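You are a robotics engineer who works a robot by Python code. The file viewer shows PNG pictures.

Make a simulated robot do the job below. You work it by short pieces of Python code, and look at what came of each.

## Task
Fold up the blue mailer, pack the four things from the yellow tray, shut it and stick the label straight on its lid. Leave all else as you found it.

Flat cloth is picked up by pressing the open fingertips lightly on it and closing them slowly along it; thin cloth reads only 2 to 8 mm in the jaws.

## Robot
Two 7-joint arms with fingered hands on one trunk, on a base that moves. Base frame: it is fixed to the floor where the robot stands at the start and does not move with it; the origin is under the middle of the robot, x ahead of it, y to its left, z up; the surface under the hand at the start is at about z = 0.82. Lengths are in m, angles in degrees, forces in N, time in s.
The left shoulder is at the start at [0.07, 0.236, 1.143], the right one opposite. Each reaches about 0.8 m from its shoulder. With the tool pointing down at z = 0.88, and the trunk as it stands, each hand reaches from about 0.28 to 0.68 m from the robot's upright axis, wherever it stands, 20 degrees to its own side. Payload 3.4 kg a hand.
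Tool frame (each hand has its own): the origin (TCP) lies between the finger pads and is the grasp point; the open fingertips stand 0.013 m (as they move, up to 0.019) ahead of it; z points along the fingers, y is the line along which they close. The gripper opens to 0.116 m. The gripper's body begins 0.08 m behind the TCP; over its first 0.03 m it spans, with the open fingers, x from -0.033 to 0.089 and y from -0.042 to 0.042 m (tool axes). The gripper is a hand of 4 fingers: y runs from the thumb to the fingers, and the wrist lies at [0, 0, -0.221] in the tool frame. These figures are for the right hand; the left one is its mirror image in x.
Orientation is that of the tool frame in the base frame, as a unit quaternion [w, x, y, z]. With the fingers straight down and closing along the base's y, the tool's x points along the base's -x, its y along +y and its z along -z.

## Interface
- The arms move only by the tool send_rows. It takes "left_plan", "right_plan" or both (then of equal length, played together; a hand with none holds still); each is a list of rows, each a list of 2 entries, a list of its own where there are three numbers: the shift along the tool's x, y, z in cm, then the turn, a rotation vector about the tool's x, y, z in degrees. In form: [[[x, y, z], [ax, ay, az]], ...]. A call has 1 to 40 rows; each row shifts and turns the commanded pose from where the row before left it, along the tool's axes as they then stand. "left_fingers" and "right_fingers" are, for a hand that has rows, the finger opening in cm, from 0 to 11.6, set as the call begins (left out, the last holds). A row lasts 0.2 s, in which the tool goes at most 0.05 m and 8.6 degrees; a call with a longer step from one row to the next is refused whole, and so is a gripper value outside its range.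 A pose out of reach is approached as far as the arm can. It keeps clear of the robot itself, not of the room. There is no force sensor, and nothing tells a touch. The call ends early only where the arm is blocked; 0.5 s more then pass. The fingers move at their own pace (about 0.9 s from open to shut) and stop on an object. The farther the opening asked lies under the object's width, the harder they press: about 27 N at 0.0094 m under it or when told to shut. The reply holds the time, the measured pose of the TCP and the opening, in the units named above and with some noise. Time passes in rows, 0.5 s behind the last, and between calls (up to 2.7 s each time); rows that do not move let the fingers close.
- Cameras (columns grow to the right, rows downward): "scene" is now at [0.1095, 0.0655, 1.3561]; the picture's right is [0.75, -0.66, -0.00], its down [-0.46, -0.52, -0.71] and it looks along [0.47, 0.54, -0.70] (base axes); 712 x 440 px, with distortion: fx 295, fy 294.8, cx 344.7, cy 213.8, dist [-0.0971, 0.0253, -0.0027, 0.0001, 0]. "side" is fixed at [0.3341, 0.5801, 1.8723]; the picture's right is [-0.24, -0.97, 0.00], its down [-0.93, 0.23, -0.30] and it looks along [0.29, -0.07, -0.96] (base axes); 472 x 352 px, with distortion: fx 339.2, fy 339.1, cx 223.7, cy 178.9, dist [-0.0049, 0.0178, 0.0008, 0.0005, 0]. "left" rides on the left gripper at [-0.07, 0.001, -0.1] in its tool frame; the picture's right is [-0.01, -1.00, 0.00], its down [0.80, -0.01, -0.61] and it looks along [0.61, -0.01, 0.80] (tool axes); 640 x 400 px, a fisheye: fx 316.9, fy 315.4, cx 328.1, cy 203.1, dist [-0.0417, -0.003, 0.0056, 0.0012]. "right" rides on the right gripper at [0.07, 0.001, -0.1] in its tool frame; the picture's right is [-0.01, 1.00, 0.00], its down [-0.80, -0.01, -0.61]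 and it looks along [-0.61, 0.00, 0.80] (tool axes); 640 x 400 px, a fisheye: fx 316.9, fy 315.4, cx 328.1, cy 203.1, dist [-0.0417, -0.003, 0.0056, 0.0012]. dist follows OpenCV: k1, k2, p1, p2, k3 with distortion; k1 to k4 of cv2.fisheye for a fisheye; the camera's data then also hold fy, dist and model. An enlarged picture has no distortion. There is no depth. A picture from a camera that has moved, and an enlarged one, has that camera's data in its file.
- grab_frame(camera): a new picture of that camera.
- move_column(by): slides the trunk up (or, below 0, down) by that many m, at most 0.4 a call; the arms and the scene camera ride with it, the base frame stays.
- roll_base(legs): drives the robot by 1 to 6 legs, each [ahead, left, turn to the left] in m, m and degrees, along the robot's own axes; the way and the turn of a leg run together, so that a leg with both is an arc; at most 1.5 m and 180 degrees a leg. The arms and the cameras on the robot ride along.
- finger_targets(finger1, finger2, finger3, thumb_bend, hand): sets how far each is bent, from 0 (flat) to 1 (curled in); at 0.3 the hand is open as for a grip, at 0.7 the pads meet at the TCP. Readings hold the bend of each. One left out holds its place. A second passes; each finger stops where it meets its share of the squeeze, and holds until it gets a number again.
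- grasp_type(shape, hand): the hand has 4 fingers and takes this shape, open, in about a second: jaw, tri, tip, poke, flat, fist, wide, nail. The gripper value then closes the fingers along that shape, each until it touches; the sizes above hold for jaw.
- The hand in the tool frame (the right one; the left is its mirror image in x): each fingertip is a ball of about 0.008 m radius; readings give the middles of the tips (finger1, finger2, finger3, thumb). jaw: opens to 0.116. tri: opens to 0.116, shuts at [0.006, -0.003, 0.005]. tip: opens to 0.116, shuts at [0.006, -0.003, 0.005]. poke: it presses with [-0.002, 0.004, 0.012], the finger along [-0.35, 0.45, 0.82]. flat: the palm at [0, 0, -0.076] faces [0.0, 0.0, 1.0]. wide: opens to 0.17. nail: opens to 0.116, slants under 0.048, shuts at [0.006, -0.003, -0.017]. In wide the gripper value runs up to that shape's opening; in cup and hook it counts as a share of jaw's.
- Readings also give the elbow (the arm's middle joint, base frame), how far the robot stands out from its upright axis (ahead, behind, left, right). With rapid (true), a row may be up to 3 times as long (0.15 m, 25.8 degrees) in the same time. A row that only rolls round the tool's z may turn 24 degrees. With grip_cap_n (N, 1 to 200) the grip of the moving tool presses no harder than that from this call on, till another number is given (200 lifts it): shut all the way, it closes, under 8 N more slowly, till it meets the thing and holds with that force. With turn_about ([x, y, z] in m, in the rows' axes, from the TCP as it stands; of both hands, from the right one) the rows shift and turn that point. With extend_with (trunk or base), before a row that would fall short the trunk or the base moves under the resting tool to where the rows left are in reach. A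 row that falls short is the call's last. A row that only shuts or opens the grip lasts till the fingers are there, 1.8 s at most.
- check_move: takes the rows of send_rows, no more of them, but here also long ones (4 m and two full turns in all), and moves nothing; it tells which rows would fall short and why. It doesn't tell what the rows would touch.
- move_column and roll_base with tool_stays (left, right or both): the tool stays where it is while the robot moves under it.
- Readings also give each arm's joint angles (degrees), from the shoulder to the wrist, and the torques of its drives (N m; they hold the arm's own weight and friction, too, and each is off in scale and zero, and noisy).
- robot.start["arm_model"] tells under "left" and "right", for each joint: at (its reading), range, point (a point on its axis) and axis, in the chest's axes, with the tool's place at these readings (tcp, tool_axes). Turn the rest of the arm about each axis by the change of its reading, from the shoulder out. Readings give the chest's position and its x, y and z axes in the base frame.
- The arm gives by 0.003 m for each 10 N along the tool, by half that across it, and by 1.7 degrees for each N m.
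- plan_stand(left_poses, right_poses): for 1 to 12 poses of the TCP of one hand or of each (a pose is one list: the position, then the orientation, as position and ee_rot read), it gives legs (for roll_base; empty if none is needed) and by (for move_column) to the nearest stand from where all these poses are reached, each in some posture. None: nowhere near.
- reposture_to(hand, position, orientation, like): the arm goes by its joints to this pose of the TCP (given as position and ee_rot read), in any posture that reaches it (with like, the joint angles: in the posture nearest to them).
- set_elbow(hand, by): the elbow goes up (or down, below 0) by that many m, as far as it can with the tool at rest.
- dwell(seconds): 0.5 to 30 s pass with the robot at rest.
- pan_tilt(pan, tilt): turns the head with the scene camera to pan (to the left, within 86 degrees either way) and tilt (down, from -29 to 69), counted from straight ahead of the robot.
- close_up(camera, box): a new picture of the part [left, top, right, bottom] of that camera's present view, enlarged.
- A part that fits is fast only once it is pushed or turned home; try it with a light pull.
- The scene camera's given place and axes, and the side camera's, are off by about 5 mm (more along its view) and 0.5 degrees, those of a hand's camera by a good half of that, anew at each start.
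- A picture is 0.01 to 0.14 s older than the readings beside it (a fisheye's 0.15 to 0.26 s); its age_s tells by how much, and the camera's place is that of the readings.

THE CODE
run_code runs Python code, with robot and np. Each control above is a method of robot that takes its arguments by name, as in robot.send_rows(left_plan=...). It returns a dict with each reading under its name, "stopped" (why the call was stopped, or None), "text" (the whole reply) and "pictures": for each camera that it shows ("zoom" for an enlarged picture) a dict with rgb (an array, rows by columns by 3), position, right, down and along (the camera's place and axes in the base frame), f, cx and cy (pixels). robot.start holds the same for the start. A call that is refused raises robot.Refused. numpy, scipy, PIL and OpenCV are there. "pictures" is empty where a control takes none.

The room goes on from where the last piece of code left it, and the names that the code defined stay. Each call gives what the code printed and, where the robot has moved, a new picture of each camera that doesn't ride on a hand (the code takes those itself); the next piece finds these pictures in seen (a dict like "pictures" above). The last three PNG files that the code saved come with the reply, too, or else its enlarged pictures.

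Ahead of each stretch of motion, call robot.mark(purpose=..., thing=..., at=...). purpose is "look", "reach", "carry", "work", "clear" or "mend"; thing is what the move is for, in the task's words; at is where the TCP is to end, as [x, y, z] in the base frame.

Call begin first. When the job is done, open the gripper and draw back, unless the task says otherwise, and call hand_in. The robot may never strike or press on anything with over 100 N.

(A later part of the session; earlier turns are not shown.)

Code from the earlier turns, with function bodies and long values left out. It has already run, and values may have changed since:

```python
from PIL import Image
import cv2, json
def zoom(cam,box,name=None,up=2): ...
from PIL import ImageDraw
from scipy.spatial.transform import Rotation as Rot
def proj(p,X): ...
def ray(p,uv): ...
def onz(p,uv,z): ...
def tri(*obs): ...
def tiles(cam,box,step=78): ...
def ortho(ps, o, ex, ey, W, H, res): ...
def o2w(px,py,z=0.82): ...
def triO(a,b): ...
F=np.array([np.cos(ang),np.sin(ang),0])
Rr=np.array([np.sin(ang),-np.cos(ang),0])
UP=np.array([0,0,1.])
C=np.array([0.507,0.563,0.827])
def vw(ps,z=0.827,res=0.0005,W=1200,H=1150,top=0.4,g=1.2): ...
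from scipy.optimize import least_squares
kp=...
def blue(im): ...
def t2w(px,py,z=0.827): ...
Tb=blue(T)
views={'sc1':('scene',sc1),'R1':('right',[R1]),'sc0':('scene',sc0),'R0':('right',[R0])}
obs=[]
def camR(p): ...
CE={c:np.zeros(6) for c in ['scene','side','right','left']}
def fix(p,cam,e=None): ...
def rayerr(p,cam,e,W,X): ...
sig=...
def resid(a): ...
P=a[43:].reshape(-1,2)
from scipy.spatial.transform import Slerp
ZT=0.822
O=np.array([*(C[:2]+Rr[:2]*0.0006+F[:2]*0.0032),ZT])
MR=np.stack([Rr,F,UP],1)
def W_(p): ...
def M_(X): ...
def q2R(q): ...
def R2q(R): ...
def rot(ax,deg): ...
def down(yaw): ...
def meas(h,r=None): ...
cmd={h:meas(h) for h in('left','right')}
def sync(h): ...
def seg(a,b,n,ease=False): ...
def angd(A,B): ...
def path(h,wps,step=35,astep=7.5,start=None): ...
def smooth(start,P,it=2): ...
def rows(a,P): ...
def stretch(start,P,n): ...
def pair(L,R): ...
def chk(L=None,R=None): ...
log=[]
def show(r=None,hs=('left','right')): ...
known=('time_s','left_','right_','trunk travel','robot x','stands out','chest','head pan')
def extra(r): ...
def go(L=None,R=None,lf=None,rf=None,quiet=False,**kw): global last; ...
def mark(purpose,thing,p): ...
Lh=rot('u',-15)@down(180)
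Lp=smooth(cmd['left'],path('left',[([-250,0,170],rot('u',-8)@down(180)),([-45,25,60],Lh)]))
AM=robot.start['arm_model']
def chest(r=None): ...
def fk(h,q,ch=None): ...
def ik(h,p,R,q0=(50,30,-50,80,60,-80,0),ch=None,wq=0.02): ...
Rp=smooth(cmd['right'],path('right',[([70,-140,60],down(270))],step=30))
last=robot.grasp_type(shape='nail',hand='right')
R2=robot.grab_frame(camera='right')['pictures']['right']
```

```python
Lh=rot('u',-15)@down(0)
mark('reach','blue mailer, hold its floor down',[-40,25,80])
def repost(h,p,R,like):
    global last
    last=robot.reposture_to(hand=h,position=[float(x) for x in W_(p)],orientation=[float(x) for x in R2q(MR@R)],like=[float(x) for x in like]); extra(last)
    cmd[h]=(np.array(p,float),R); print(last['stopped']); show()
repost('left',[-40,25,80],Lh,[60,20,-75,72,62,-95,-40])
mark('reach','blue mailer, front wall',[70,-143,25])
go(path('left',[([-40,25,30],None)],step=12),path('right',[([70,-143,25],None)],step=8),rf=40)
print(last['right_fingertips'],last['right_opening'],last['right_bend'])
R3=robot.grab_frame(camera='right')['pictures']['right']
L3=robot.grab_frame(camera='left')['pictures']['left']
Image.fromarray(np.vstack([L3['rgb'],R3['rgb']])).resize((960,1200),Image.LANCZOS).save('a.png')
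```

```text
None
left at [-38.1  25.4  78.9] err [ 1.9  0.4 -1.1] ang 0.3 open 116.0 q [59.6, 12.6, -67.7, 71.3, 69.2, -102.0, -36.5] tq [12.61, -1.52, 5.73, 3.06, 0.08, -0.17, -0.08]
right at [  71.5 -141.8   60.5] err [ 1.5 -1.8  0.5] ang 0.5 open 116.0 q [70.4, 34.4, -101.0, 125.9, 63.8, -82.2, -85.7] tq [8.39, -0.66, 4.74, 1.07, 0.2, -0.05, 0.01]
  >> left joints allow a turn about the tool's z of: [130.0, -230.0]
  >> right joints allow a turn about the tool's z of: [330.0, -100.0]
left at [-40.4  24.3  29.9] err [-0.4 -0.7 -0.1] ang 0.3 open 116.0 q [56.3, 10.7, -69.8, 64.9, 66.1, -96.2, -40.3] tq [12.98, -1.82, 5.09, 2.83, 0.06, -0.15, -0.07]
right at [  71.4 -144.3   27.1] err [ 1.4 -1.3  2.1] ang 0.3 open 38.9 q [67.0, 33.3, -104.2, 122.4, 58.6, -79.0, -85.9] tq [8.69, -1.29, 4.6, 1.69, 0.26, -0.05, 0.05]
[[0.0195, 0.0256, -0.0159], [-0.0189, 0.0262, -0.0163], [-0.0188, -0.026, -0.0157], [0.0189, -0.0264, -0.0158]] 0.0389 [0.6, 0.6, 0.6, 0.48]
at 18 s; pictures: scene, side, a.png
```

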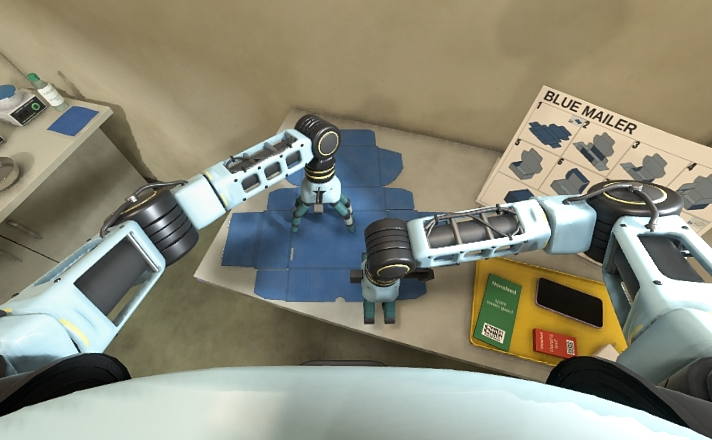

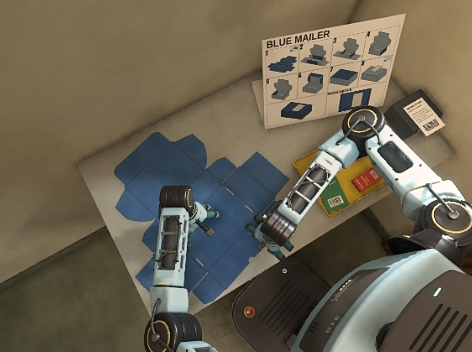

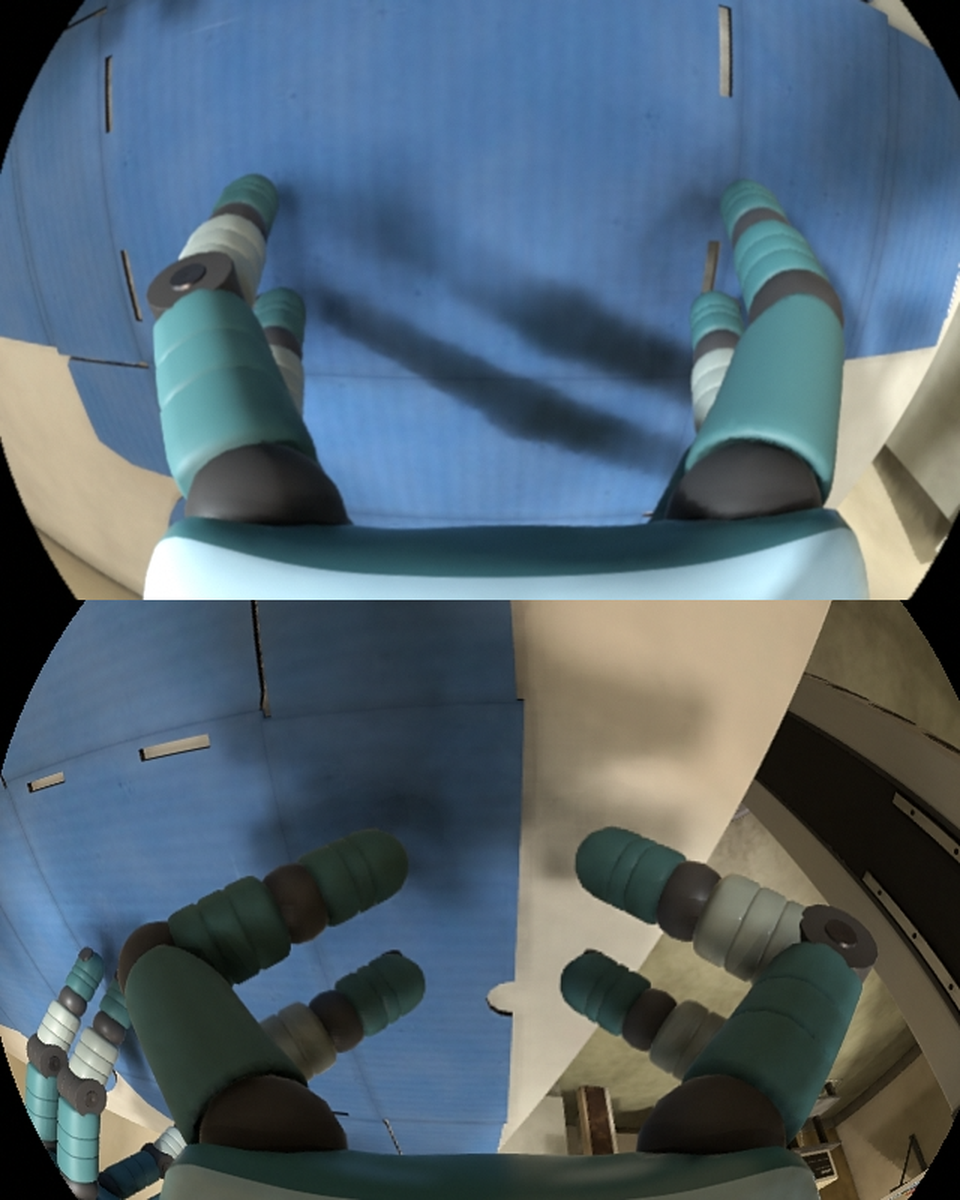

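```python
def toolW(h,r=None):
    r=r or last; return np.array(r[h+'_position']),q2R(r[h+'_ee_rot'])
def fingerview(h,x,name,box=[330,130,600,330],y0=0.0,z0=-0.09):
    p=robot.close_up(camera=h,box=box)['pictures']['zoom']; p=fix(p,h)
    t,Rw=toolW(h); res=0.0001
    im=ortho([p],t+Rw@np.array([x,y0,z0]),Rw[:,1],Rw[:,2],900,1000,res)
    im=np.clip(im*1.6,0,255).astype(np.uint8); I=Image.fromarray(im); d=ImageDraw.Draw(I)
    for k in range(0,11):
        d.line([(k*100,0),(k*100,1000)],fill=(255,255,0)); d.text((k*100+2,2),'%d'%round((y0+k*0.01)*1000))
        d.line([(0,k*100),(900,k*100)],fill=(255,255,0)); d.text((2,k*100+2),'%d'%round((z0+k*0.01)*1000))
    I.save(name)
fingerview('right',0.019,'a.png')
p=zoom('right',[350,215,430,285],'b.png',1)
p=zoom('left',[560,0,640,120],'c.png',1)
p=zoom('right',[30,215,110,295],'c.png',1)
```

```text
at 18 s; pictures: a.png, b.png, c.png
```

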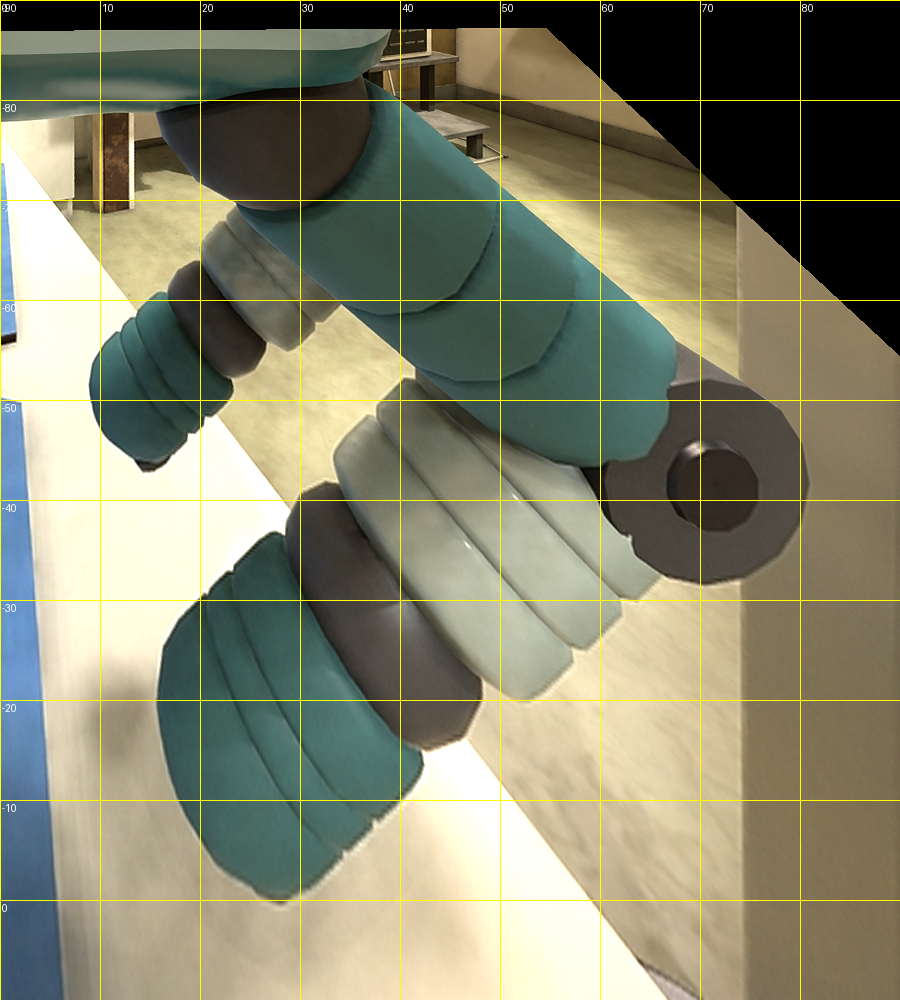

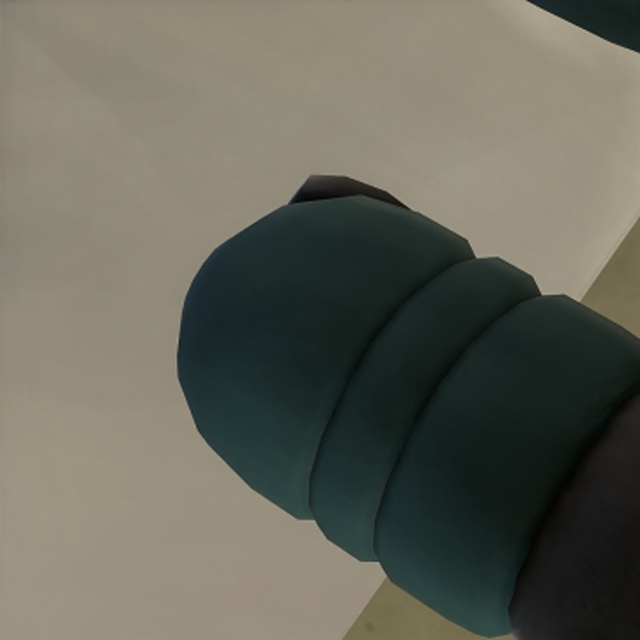

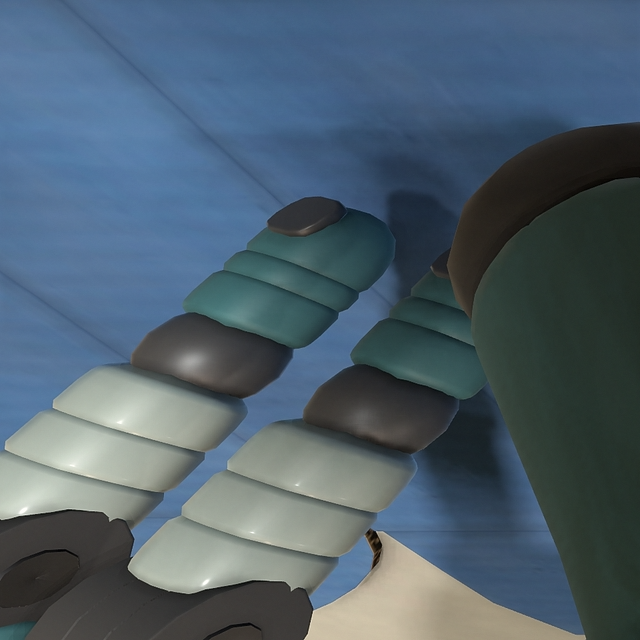

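```python
def at(p,R,tp): return (np.array(p,float)-R@np.array(tp,float),R)
NAIL=np.array([0,26.9,-5.6])
Rn=rot('u',12)@down(270)
off={'right':np.array([1.4,-1.4,1.0]),'left':np.zeros(3)}
cmd['right']=(cmd['right'][0]+off['right'],cmd['right'][1])
def tips(h,r=None):
    r=r or last; p,R=meas(h,r); return np.round(p+np.array(r[h+'_fingertips'])@R.T*1000,1)
mark('reach','blue mailer, front wall',at([70,-158,0],Rn,NAIL)[0])
go(path('left',[([-40,25,22],None),([-40,25,17],None,1.5)],step=4),path('right',[at([70,-158,6],Rn,NAIL),at([70,-158,0],Rn,NAIL)+(2,)],step=8))
print(tips('left'),tips('right'),last['right_fingertips'],last['left_fingertips'])
def hands(name='a.png',hs=('left','right')):
    global HP
    HP={h:robot.grab_frame(camera=h)['pictures'][h] for h in hs}
    im=np.vstack([HP[h]['rgb'] for h in hs]); Image.fromarray(im).resize((int(im.shape[1]*1.5),int(im.shape[0]*1.5)),Image.LANCZOS).save(name)
hands()
```

```text
>> left joints allow a turn about the tool's z of: [130.0, -230.0]
  >> right joints allow a turn about the tool's z of: [330.0, -130.0]
left at [-40.   26.3  16.4] err [ 0.   1.3 -0.6] ang 0.3 open 116.0 q [55.5, 9.9, -70.2, 63.0, 65.4, -94.6, -41.3] tq [12.33, -1.63, 4.72, 2.7, -0.09, -0.23, -0.05]
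right at [  70.1 -130.4   -0.8] err [ 0.1  0.1 -0.9] ang 0.2 open 38.9 q [64.3, 31.1, -109.9, 122.6, 40.3, -78.6, -77.9] tq [7.51, -0.6, 4.19, 1.76, 0.03, -0.03, 0.02]
[[  26.4    5.7   16.1]
 [  26.5   42.9    7. ]
 [-105.7   43.3    7.1]
 [-106.3    6.8   15.9]] [[  89.7 -158.7    9.4]
 [  51.3 -159.5    9.7]
 [  51.2 -108.4   20. ]
 [  88.9 -107.9   20.2]] [[0.0195, 0.0256, -0.0159], [-0.0189, 0.0262, -0.0163], [-0.0188, -0.026, -0.0157], [0.0189, -0.0264, -0.0158]] [[-0.0195, 0.0665, 0.0057], [0.0188, 0.0664, 0.0049], [0.0185, -0.0658, 0.0045], [-0.0191, -0.0662, 0.0054]]
at 20 s; pictures: scene, side, a.png
```

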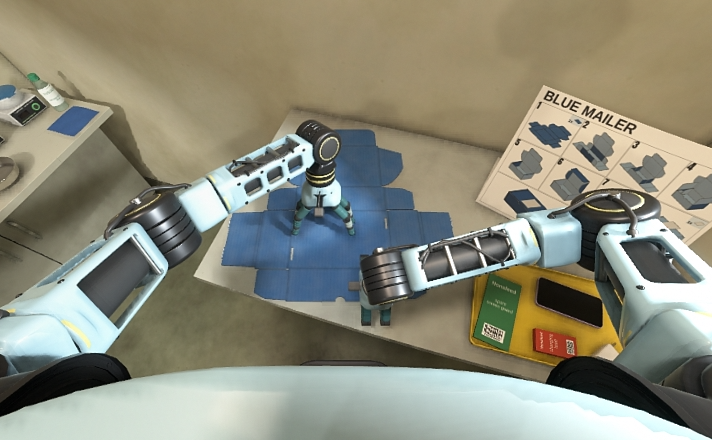

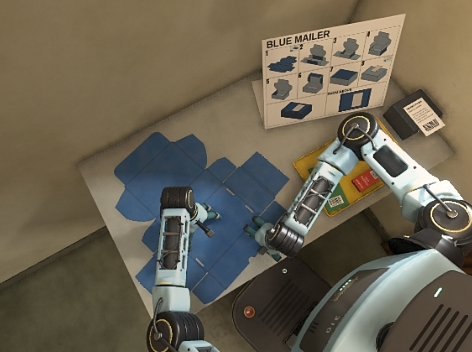

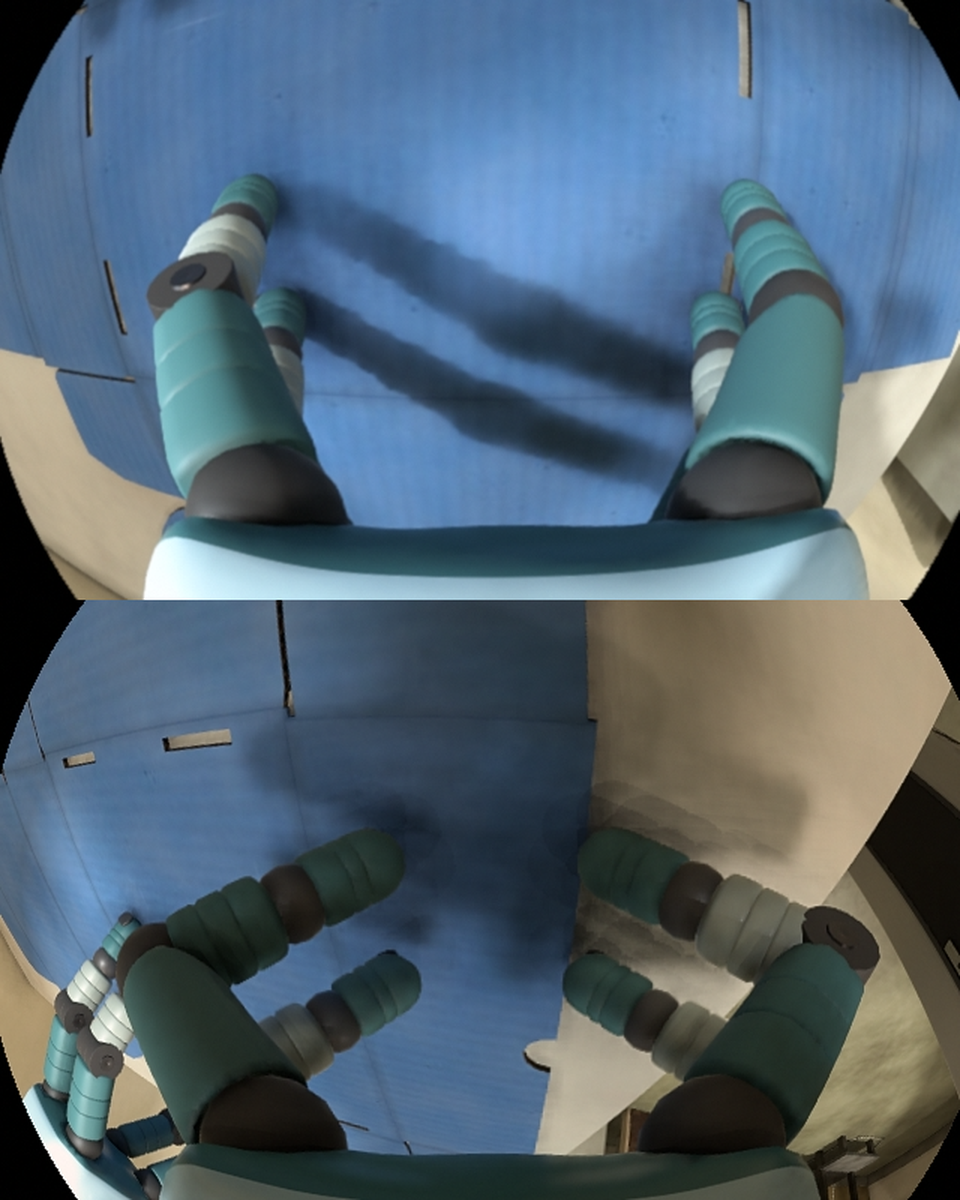

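```python
def wide(h):
    return robot.grab_frame(camera=h)['pictures'][h]
def match(n,cam,ps,z,thr=0.86):
    V=vw(ps,z=z,g=1.0); Vb=blue(V); cnt=0
    for (x,y) in kp:
        h=20;s=22
        if x-h-s<0 or y-h-s<0 or x+h+s>1200 or y+h+s>1150: continue
        t=Tb[y-h:y+h+1,x-h:x+h+1]; w=Vb[y-h-s:y+h+s+1,x-h-s:x+h+s+1]
        if (V[y-h-10:y+h+10,x-h-10:x+h+10].sum(-1)==0).any(): continue
        m=cv2.matchTemplate(w,t,cv2.TM_CCOEFF_NORMED); j,i=np.unravel_index(m.argmax(),m.shape)
        if m.max()<thr or min(i,j)==0 or max(i,j)==2*s: continue
        dx=i-s+0.5*(m[j,i-1]-m[j,i+1])/(m[j,i-1]-2*m[j,i]+m[j,i+1]); dy=j-s+0.5*(m[j-1,i]-m[j+1,i])/(m[j-1,i]-2*m[j,i]+m[j+1,i])
        obs.append((n,cam,ps[0],(x,y),t2w(x+dx,y+dy,z))); cnt+=1
    views[n]=(cam,ps); print(n,cnt); return V
Vs=[]
for n,cam,p in [('R2','right',R2),('R3','right',R3),('R4','right',HP['right']),('L3','left',L3),('L4','left',HP['left'])]:
    Vs.append(match(n,cam,[p],0.821))
cams=['scene','side','right','left']; nv=len(views)
def resid(a):
    E={c:a[6*i:6*i+6] for i,c in enumerate(cams)}; z=a[24]; pose={n:a[25+6*i:31+6*i] for i,n in enumerate(views)}
    P=a[25+6*nv:].reshape(-1,2); out=[]
    for n,cam,p,k,W in obs:
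        X=np.r_[P[kp.index(k)],z]
        out.append(rayerr(p,cam,E[cam]+pose.get(n,0),W,X)/0.0005)
    for c in cams: out.append(E[c]/np.array(sig[c]))
    for n in views: out.append(pose[n]/np.array([.0007]*3+[.002]*3))
    return np.concatenate(out)
a0=np.r_[np.concatenate([CE[c] for c in cams]),0.822,np.zeros(6*nv),P.ravel()]
s=least_squares(resid,a0,loss='soft_l1',x_scale=0.001,max_nfev=15)
a=s.x; print(a[:24].reshape(4,6),a[24]); 
cov=np.linalg.inv(s.jac.T@s.jac); print('sd z',cov[24,24]**.5, 'rms',np.sqrt(np.mean(resid(a)**2)))
P2=a[25+6*nv:].reshape(-1,2)
for k,pp in zip(kp,P2): print(k,np.round(M_(np.r_[pp,0])[:2],1),end='; ')
Image.fromarray(np.hstack([Vs[2][500:,:],Vs[4][500:,:]])).resize((1600,433)).save('a.png')
```

```text
R2 10
R3 5
R4 3
L3 10
L4 10
[[ 0.005  -0.0013 -0.007  -0.003  -0.0002 -0.0019]
 [-0.0018 -0.0028  0.0093 -0.002   0.0007  0.0006]
 [-0.0007 -0.001  -0.001  -0.0029  0.0041 -0.0006]
 [-0.0009  0.0049  0.0014 -0.0016 -0.0062 -0.0008]] 0.8235982733611668
sd z 0.0021868417223999265 rms 1.4851559208807747
(53, 657) [-271.8   70.7]; (53, 940) [-271.8  -70.1]; (212, 644) [-192.5   76.8]; (212, 954) [-192.6  -77.1]; (1147, 658) [272.5  69.7]; (1147, 941) [272.6 -70.9]; (988, 644) [193.7  76.6]; (988, 954) [193.5 -77.5]; (225, 530) [-186.   133.9]; (275, 506) [-160.8  146.1]; (975, 531) [187.1 133. ]; (926, 507) [162.5 145.1]; (255, 256) [-170.6  270.2]; (947, 256) [173.  269.5]; (225, 1066) [-186.3 -132.8]; (975, 1066) [ 187.3 -134. ]; (275, 1090) [-161.2 -145.1]; (926, 1090) [ 162.9 -144.9]; (600, 1082) [   0.3 -141.1]; (376, 690) [-111.1   54. ]; (376, 748) [-111.1   25.6]; (376, 850) [-111.2  -25.6]; (376, 910) [-110.9  -55.2]; (824, 690) [112.1  53.1]; (824, 748) [112.1  25.5]; (824, 850) [112.  -26.2]; (824, 910) [112.  -55.1]; (388, 200) [-104.6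  297.7]; (813, 200) [106.5 297.5]; (410, 70) [-93.7 362.3]; (792, 70) [ 96.1 362.1]; (378, 492) [-109.4  152.7]; (822, 492) [111.  152.4];
at 20 s; pictures: a.png
```

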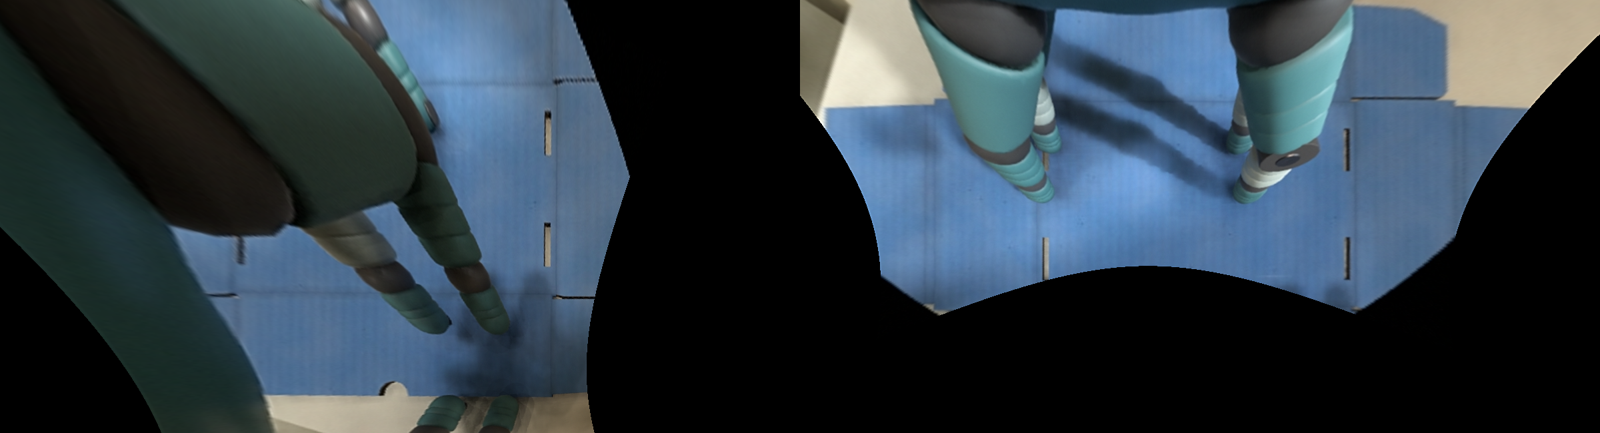

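```python
for i,c in enumerate(cams): CE[c]=a[6*i:6*i+6].copy()
def rd(n=6):
    rs=[robot.grab_frame(camera='left') for _ in range(n)]
    return {h:np.mean([r[h+'_joint torques'] for r in rs],0) for h in('left','right')},rs
def jac(h,q):
    p0,R0_,_=fk(h,q); J=np.zeros((6,7))
    for i in range(7):
        q2=np.array(q,float); q2[i]+=0.01; p,R,_=fk(h,q2)
        J[:3,i]=(p-p0)/1000/np.radians(0.01); J[3:,i]=Rot.from_matrix(R@R0_.T).as_rotvec()/np.radians(0.01)
    return J
def force(h,dt,r=None):
    r=r or last; J=jac(h,r[h+'_joint angles']); w=1/np.array([.4,.4,.25,.25,.07,.07,.07])
    return np.round(-np.linalg.lstsq(J[:3].T*w[:,None],dt*w,rcond=None)[0],1)   # force on the hand
t0,rs=rd(); print([r['left_joint torques'] for r in rs[:3]],[r['time_s'] for r in rs])
go(path('left',[([-40,25,14.5],None)],step=1.5),path('right',[at([70,-158,-2.5],Rn,NAIL)],step=1.5))
t1,rs=rd()
for h in t0: print(h,t1[h]-t0[h],force(h,t1[h]-t0[h]))
print(last['right_fingertips'],last['left_fingertips'])
hands()
```

```text
Traceback (most recent call last):
  File "code19", line 15, in <module>
    t0,rs=rd(); print([r['left_joint torques'] for r in rs[:3]],[r['time_s'] for r in rs])
          ~~^^
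  File "code19", line 5, in rd
    return {h:np.mean([r[h+'_joint torques'] for r in rs],0) for h in('left','right')},rs
                       ~^^^^^^^^^^^^^^^^^^^^
KeyError: 'left_joint torques'
at 20 s; pictures: none, as the robot has not moved
```

```python
def tq(r=None):
    r=r or last; return {h:np.array(r[h+'_joint torques']) for h in('left','right')}
t0=tq()
go(path('left',[([-40,25,14.5],None)],step=1.5),path('right',[at([70,-158,-2.5],Rn,NAIL)],step=1.5))
t1=tq()
for h in t0: print(h,t1[h]-t0[h],force(h,t1[h]-t0[h]))
print(last['right_fingertips'],last['left_fingertips'])
hands()
```

```text
>> left joints allow a turn about the tool's z of: [130.0, -230.0]
  >> right joints allow a turn about the tool's z of: [330.0, -130.0]
left at [-40.6  25.7  15.4] err [-0.6  0.7  0.9] ang 0.4 open 116.0 q [55.5, 9.8, -70.3, 62.6, 65.3, -94.5, -41.5] tq [10.53, -1.06, 4.18, 2.36, -0.23, 0.2, -0.13]
right at [  68.9 -130.3   -1.2] err [-1.1  0.3  1.2] ang 0.2 open 38.9 q [64.2, 31.2, -110.0, 122.2, 40.2, -78.4, -78.0] tq [7.18, -1.1, 3.78, 1.66, -0.03, 0.05, 0.02]
left [-1.8   0.57 -0.54 -0.34 -0.14  0.43 -0.08] [-1.  -0.7  4.4]
right [-0.33 -0.5  -0.41 -0.1  -0.06  0.08  0.  ] [ 0.5 -0.3  1.5]
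[[0.0195, 0.0256, -0.0159], [-0.0189, 0.0262, -0.0163], [-0.0188, -0.026, -0.0157], [0.0189, -0.0264, -0.0158]] [[-0.0195, 0.0665, 0.0057], [0.0188, 0.0664, 0.0049], [0.0187, -0.0664, 0.0041], [-0.0191, -0.0662, 0.0054]]
at 21 s; pictures: scene, side, a.png
```

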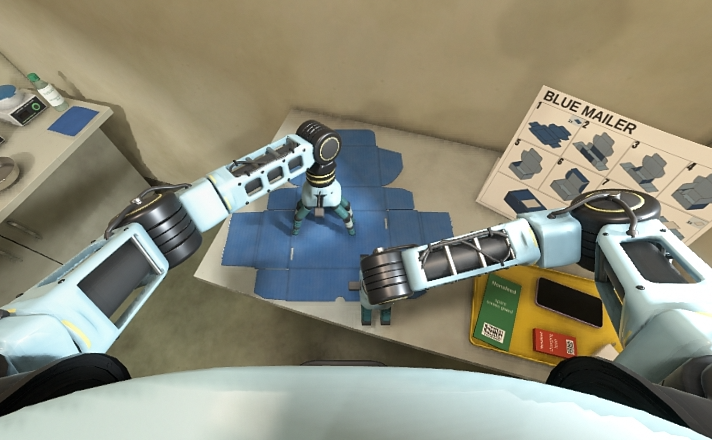

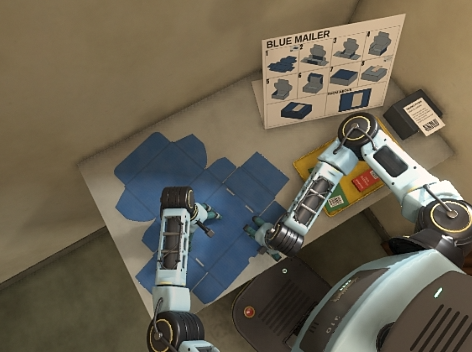

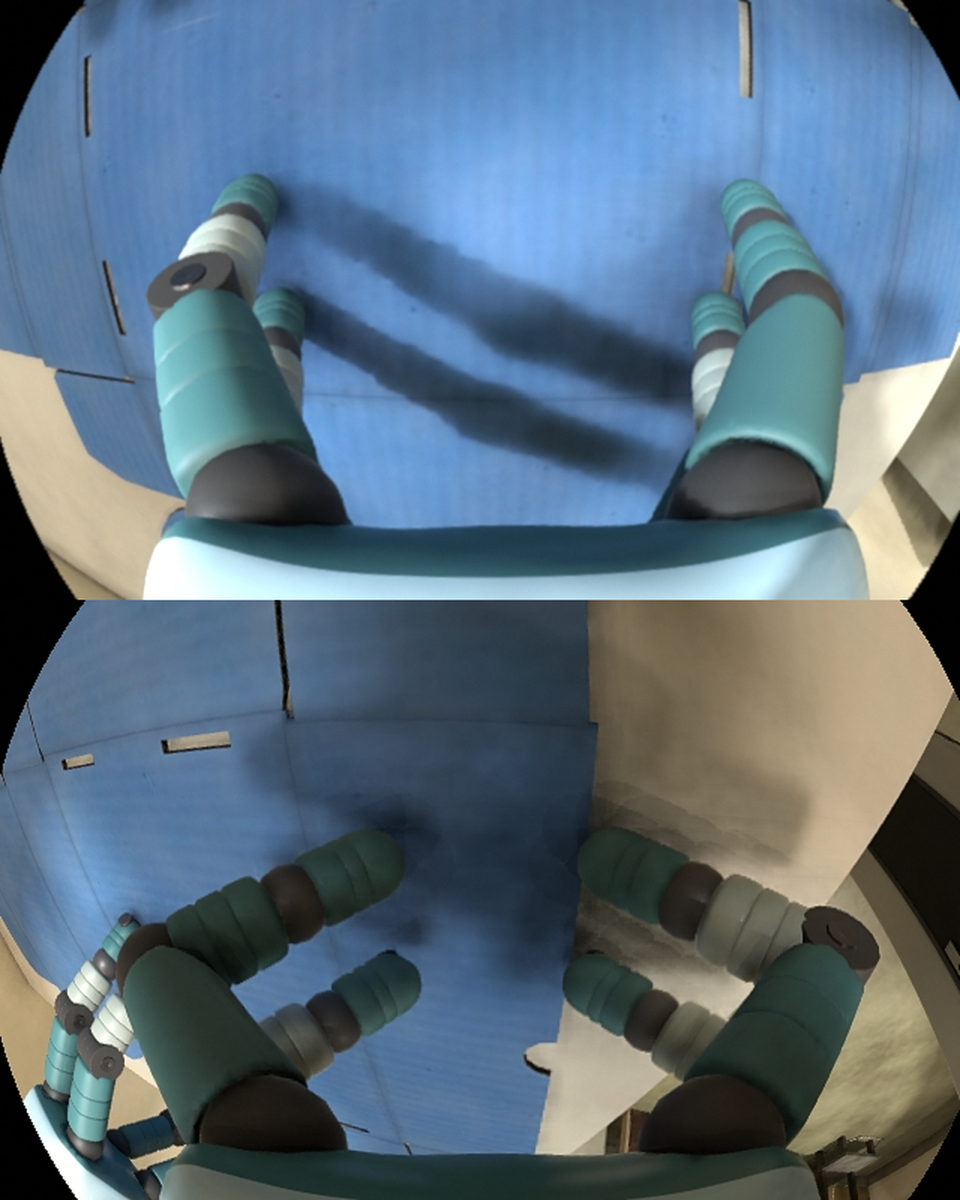

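```python
mark('work','blue mailer, front wall',at([70,-158,-4.5],Rn,NAIL)[0])
go(path('left',[([-40,25,12.7],None)],step=1.5),path('right',[at([70,-158,-4.7],Rn,NAIL)],step=1.5))
t1=tq()
for h in t0: print(h,t1[h]-t0[h],force(h,t1[h]-t0[h]))
print(last['right_fingertips'],last['left_fingertips'])
p=zoom('right',[340,130,480,300],'a.png',1)
```

```text
>> left joints allow a turn about the tool's z of: [130.0, -230.0]
  >> right joints allow a turn about the tool's z of: [330.0, -130.0]
left at [-41.2  25.8  14.9] err [-1.2  0.8  2.2] ang 0.6 open 115.6 q [55.5, 9.8, -70.3, 62.5, 65.2, -94.3, -41.6] tq [9.37, -1.54, 3.21, 1.35, -0.42, 0.23, -0.13]
right at [  69.7 -130.7   -3.3] err [-0.3 -0.2  1.3] ang 0.3 open 38.7 q [63.9, 31.0, -110.1, 121.8, 40.1, -78.1, -78.1] tq [7.74, 0.1, 3.73, 0.34, -0.14, -0.14, -0.06]
left [-2.96  0.09 -1.51 -1.35 -0.33  0.46 -0.08] [-0.7 -0.5  8. ]
right [ 0.23  0.7  -0.46 -1.42 -0.17 -0.11 -0.08] [-0.3 -1.9  3.9]
[[0.0195, 0.0256, -0.0159], [-0.0189, 0.0262, -0.0163], [-0.0188, -0.026, -0.0157], [0.0189, -0.0264, -0.0158]] [[-0.0195, 0.0665, 0.0057], [0.0191, 0.0675, 0.0038], [0.0183, -0.066, 0.0043], [-0.0191, -0.0662, 0.0054]]
at 22 s; pictures: scene, side, a.png
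```

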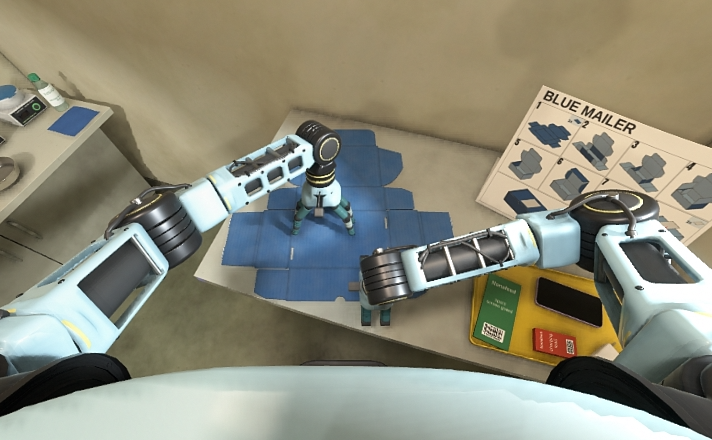

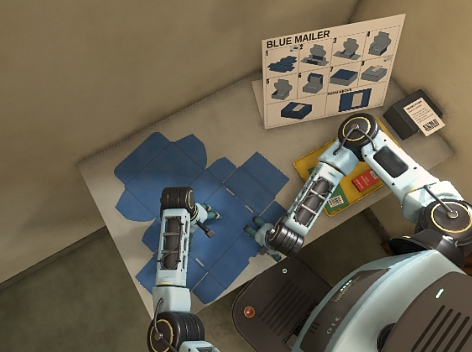

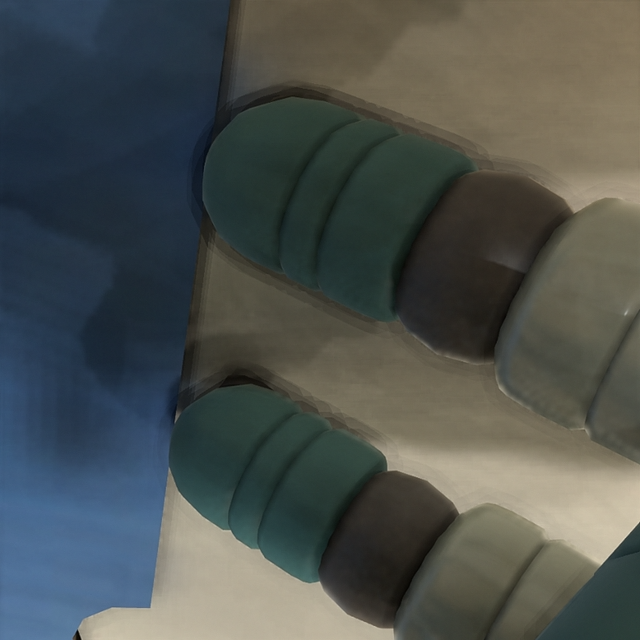

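```python
O[2]-=0.0035
for h in cmd: cmd[h]=(cmd[h][0]+np.array([0,0,3.5]),cmd[h][1])
go(None,path('right',[at([70,-155,-2.3],Rn,NAIL),at([70,-147.5,-2.3],Rn,NAIL)],step=2.5))
t1=tq()
for h in t0: print(h,t1[h]-t0[h],force(h,t1[h]-t0[h]))
print(last['right_fingertips'],last['left_fingertips'])
p=zoom('right',[340,130,480,300],'a.png',1)
hands('b.png')
```

```text
>> right joints allow a turn about the tool's z of: [330.0, -120.0]
left at [-39.8  25.5  19.1] err [0.2 0.5 2.9] ang 0.6 open 115.8 q [55.5, 9.8, -70.2, 62.2, 65.2, -94.1, -41.8] tq [8.88, -2.3, 2.71, 1.73, 0.29, -0.37, -0.15]
right at [  71.  -123.6    1.2] err [ 1.  -3.6  3.4] ang 0.8 open 39.8 q [64.5, 31.2, -109.5, 120.6, 41.8, -77.1, -79.9] tq [9.71, 1.02, 4.24, -2.42, -1.53, 0.0, 0.01]
left [-3.45 -0.67 -2.01 -0.97  0.38 -0.14 -0.1 ] [-0.6  3.3  6.3]
right [ 2.2   1.62  0.05 -4.18 -1.56  0.03 -0.01] [ 1.4 -9.3 10.2]
[[0.0194, 0.0271, -0.016], [-0.0195, 0.0263, -0.0145], [-0.0188, -0.026, -0.0157], [0.0189, -0.0264, -0.0158]] [[-0.0195, 0.0665, 0.0057], [0.0186, 0.0666, 0.0052], [0.0185, -0.0667, 0.004], [-0.0191, -0.0662, 0.0054]]
at 23 s; pictures: scene, side, a.png, b.png
```

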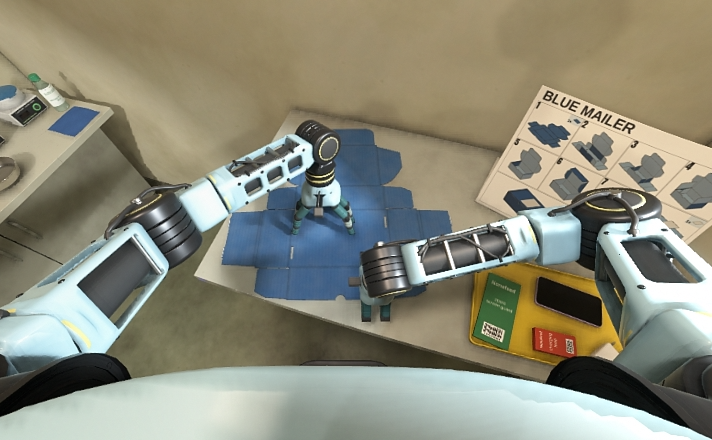

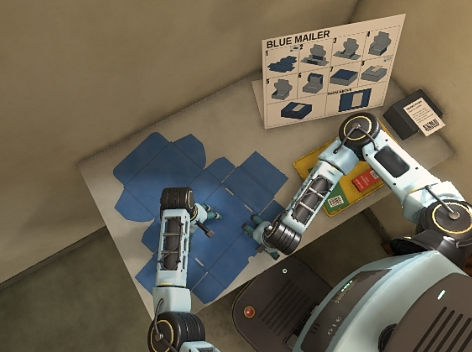

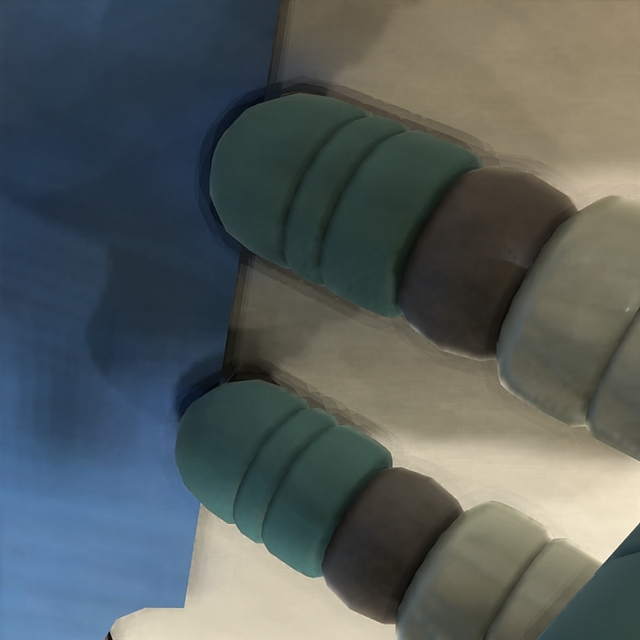

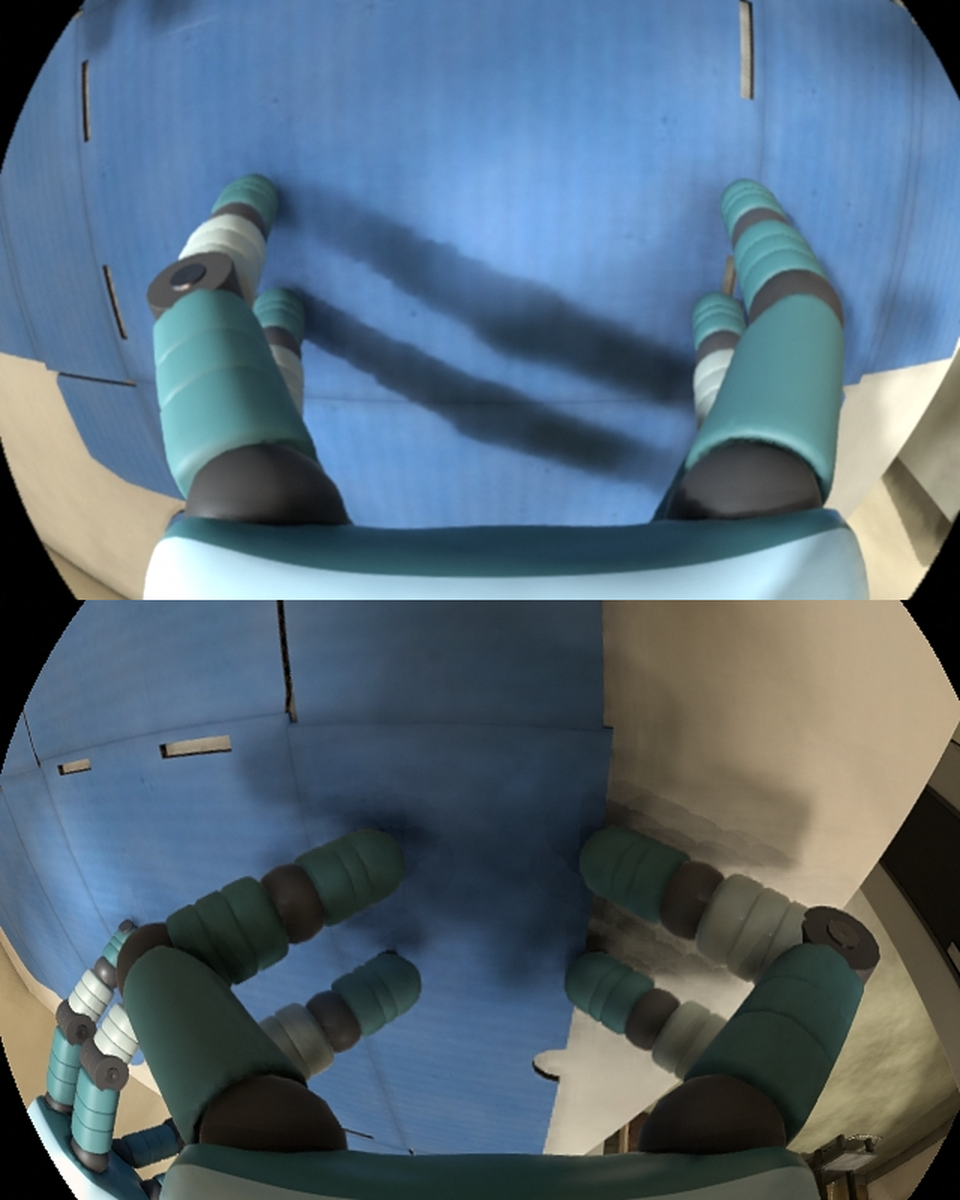

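```python
go(None,path('right',[at([70,-147.5,3],Rn,NAIL),at([70,-146.3,14],Rn,NAIL)],step=3))
t1=tq()
for h in t0: print(h,t1[h]-t0[h],force(h,t1[h]-t0[h]))
print(last['right_fingertips'],last['left_fingertips'])
p=zoom('right',[340,130,480,300],'a.png',1)
hands('b.png')
p=zoom('scene',[240,220,440,340],'c.png')
```

```text
>> right joints allow a turn about the tool's z of: [330.0, -120.0]
left at [-40.3  26.9  19. ] err [-0.3  1.9  2.8] ang 0.5 open 115.7 q [55.5, 10.0, -70.2, 62.7, 65.2, -94.2, -41.5] tq [7.99, -2.3, 2.73, 2.25, 0.22, 0.33, -0.19]
right at [  67.8 -118.9   14.5] err [-2.2 -0.1  0.4] ang 0.2 open 39.2 q [65.8, 31.5, -108.4, 122.1, 42.8, -78.6, -79.8] tq [8.45, -0.44, 4.54, 1.66, 0.08, -0.08, 0.05]
left [-4.34 -0.67 -1.99 -0.45  0.31  0.56 -0.14] [-2.8  1.7  9.1]
right [ 0.94  0.16  0.35 -0.1   0.05 -0.05  0.03] [-0.3  0.1 -1.3]
[[0.0182, 0.0255, -0.0164], [-0.0192, 0.0268, -0.0161], [-0.0188, -0.026, -0.0157], [0.0189, -0.0264, -0.0158]] [[-0.0195, 0.0665, 0.0057], [0.0186, 0.0666, 0.0052], [0.0193, -0.0656, 0.0042], [-0.0191, -0.0662, 0.0054]]
at 25 s; pictures: scene, side, a.png, b.png, c.png
```

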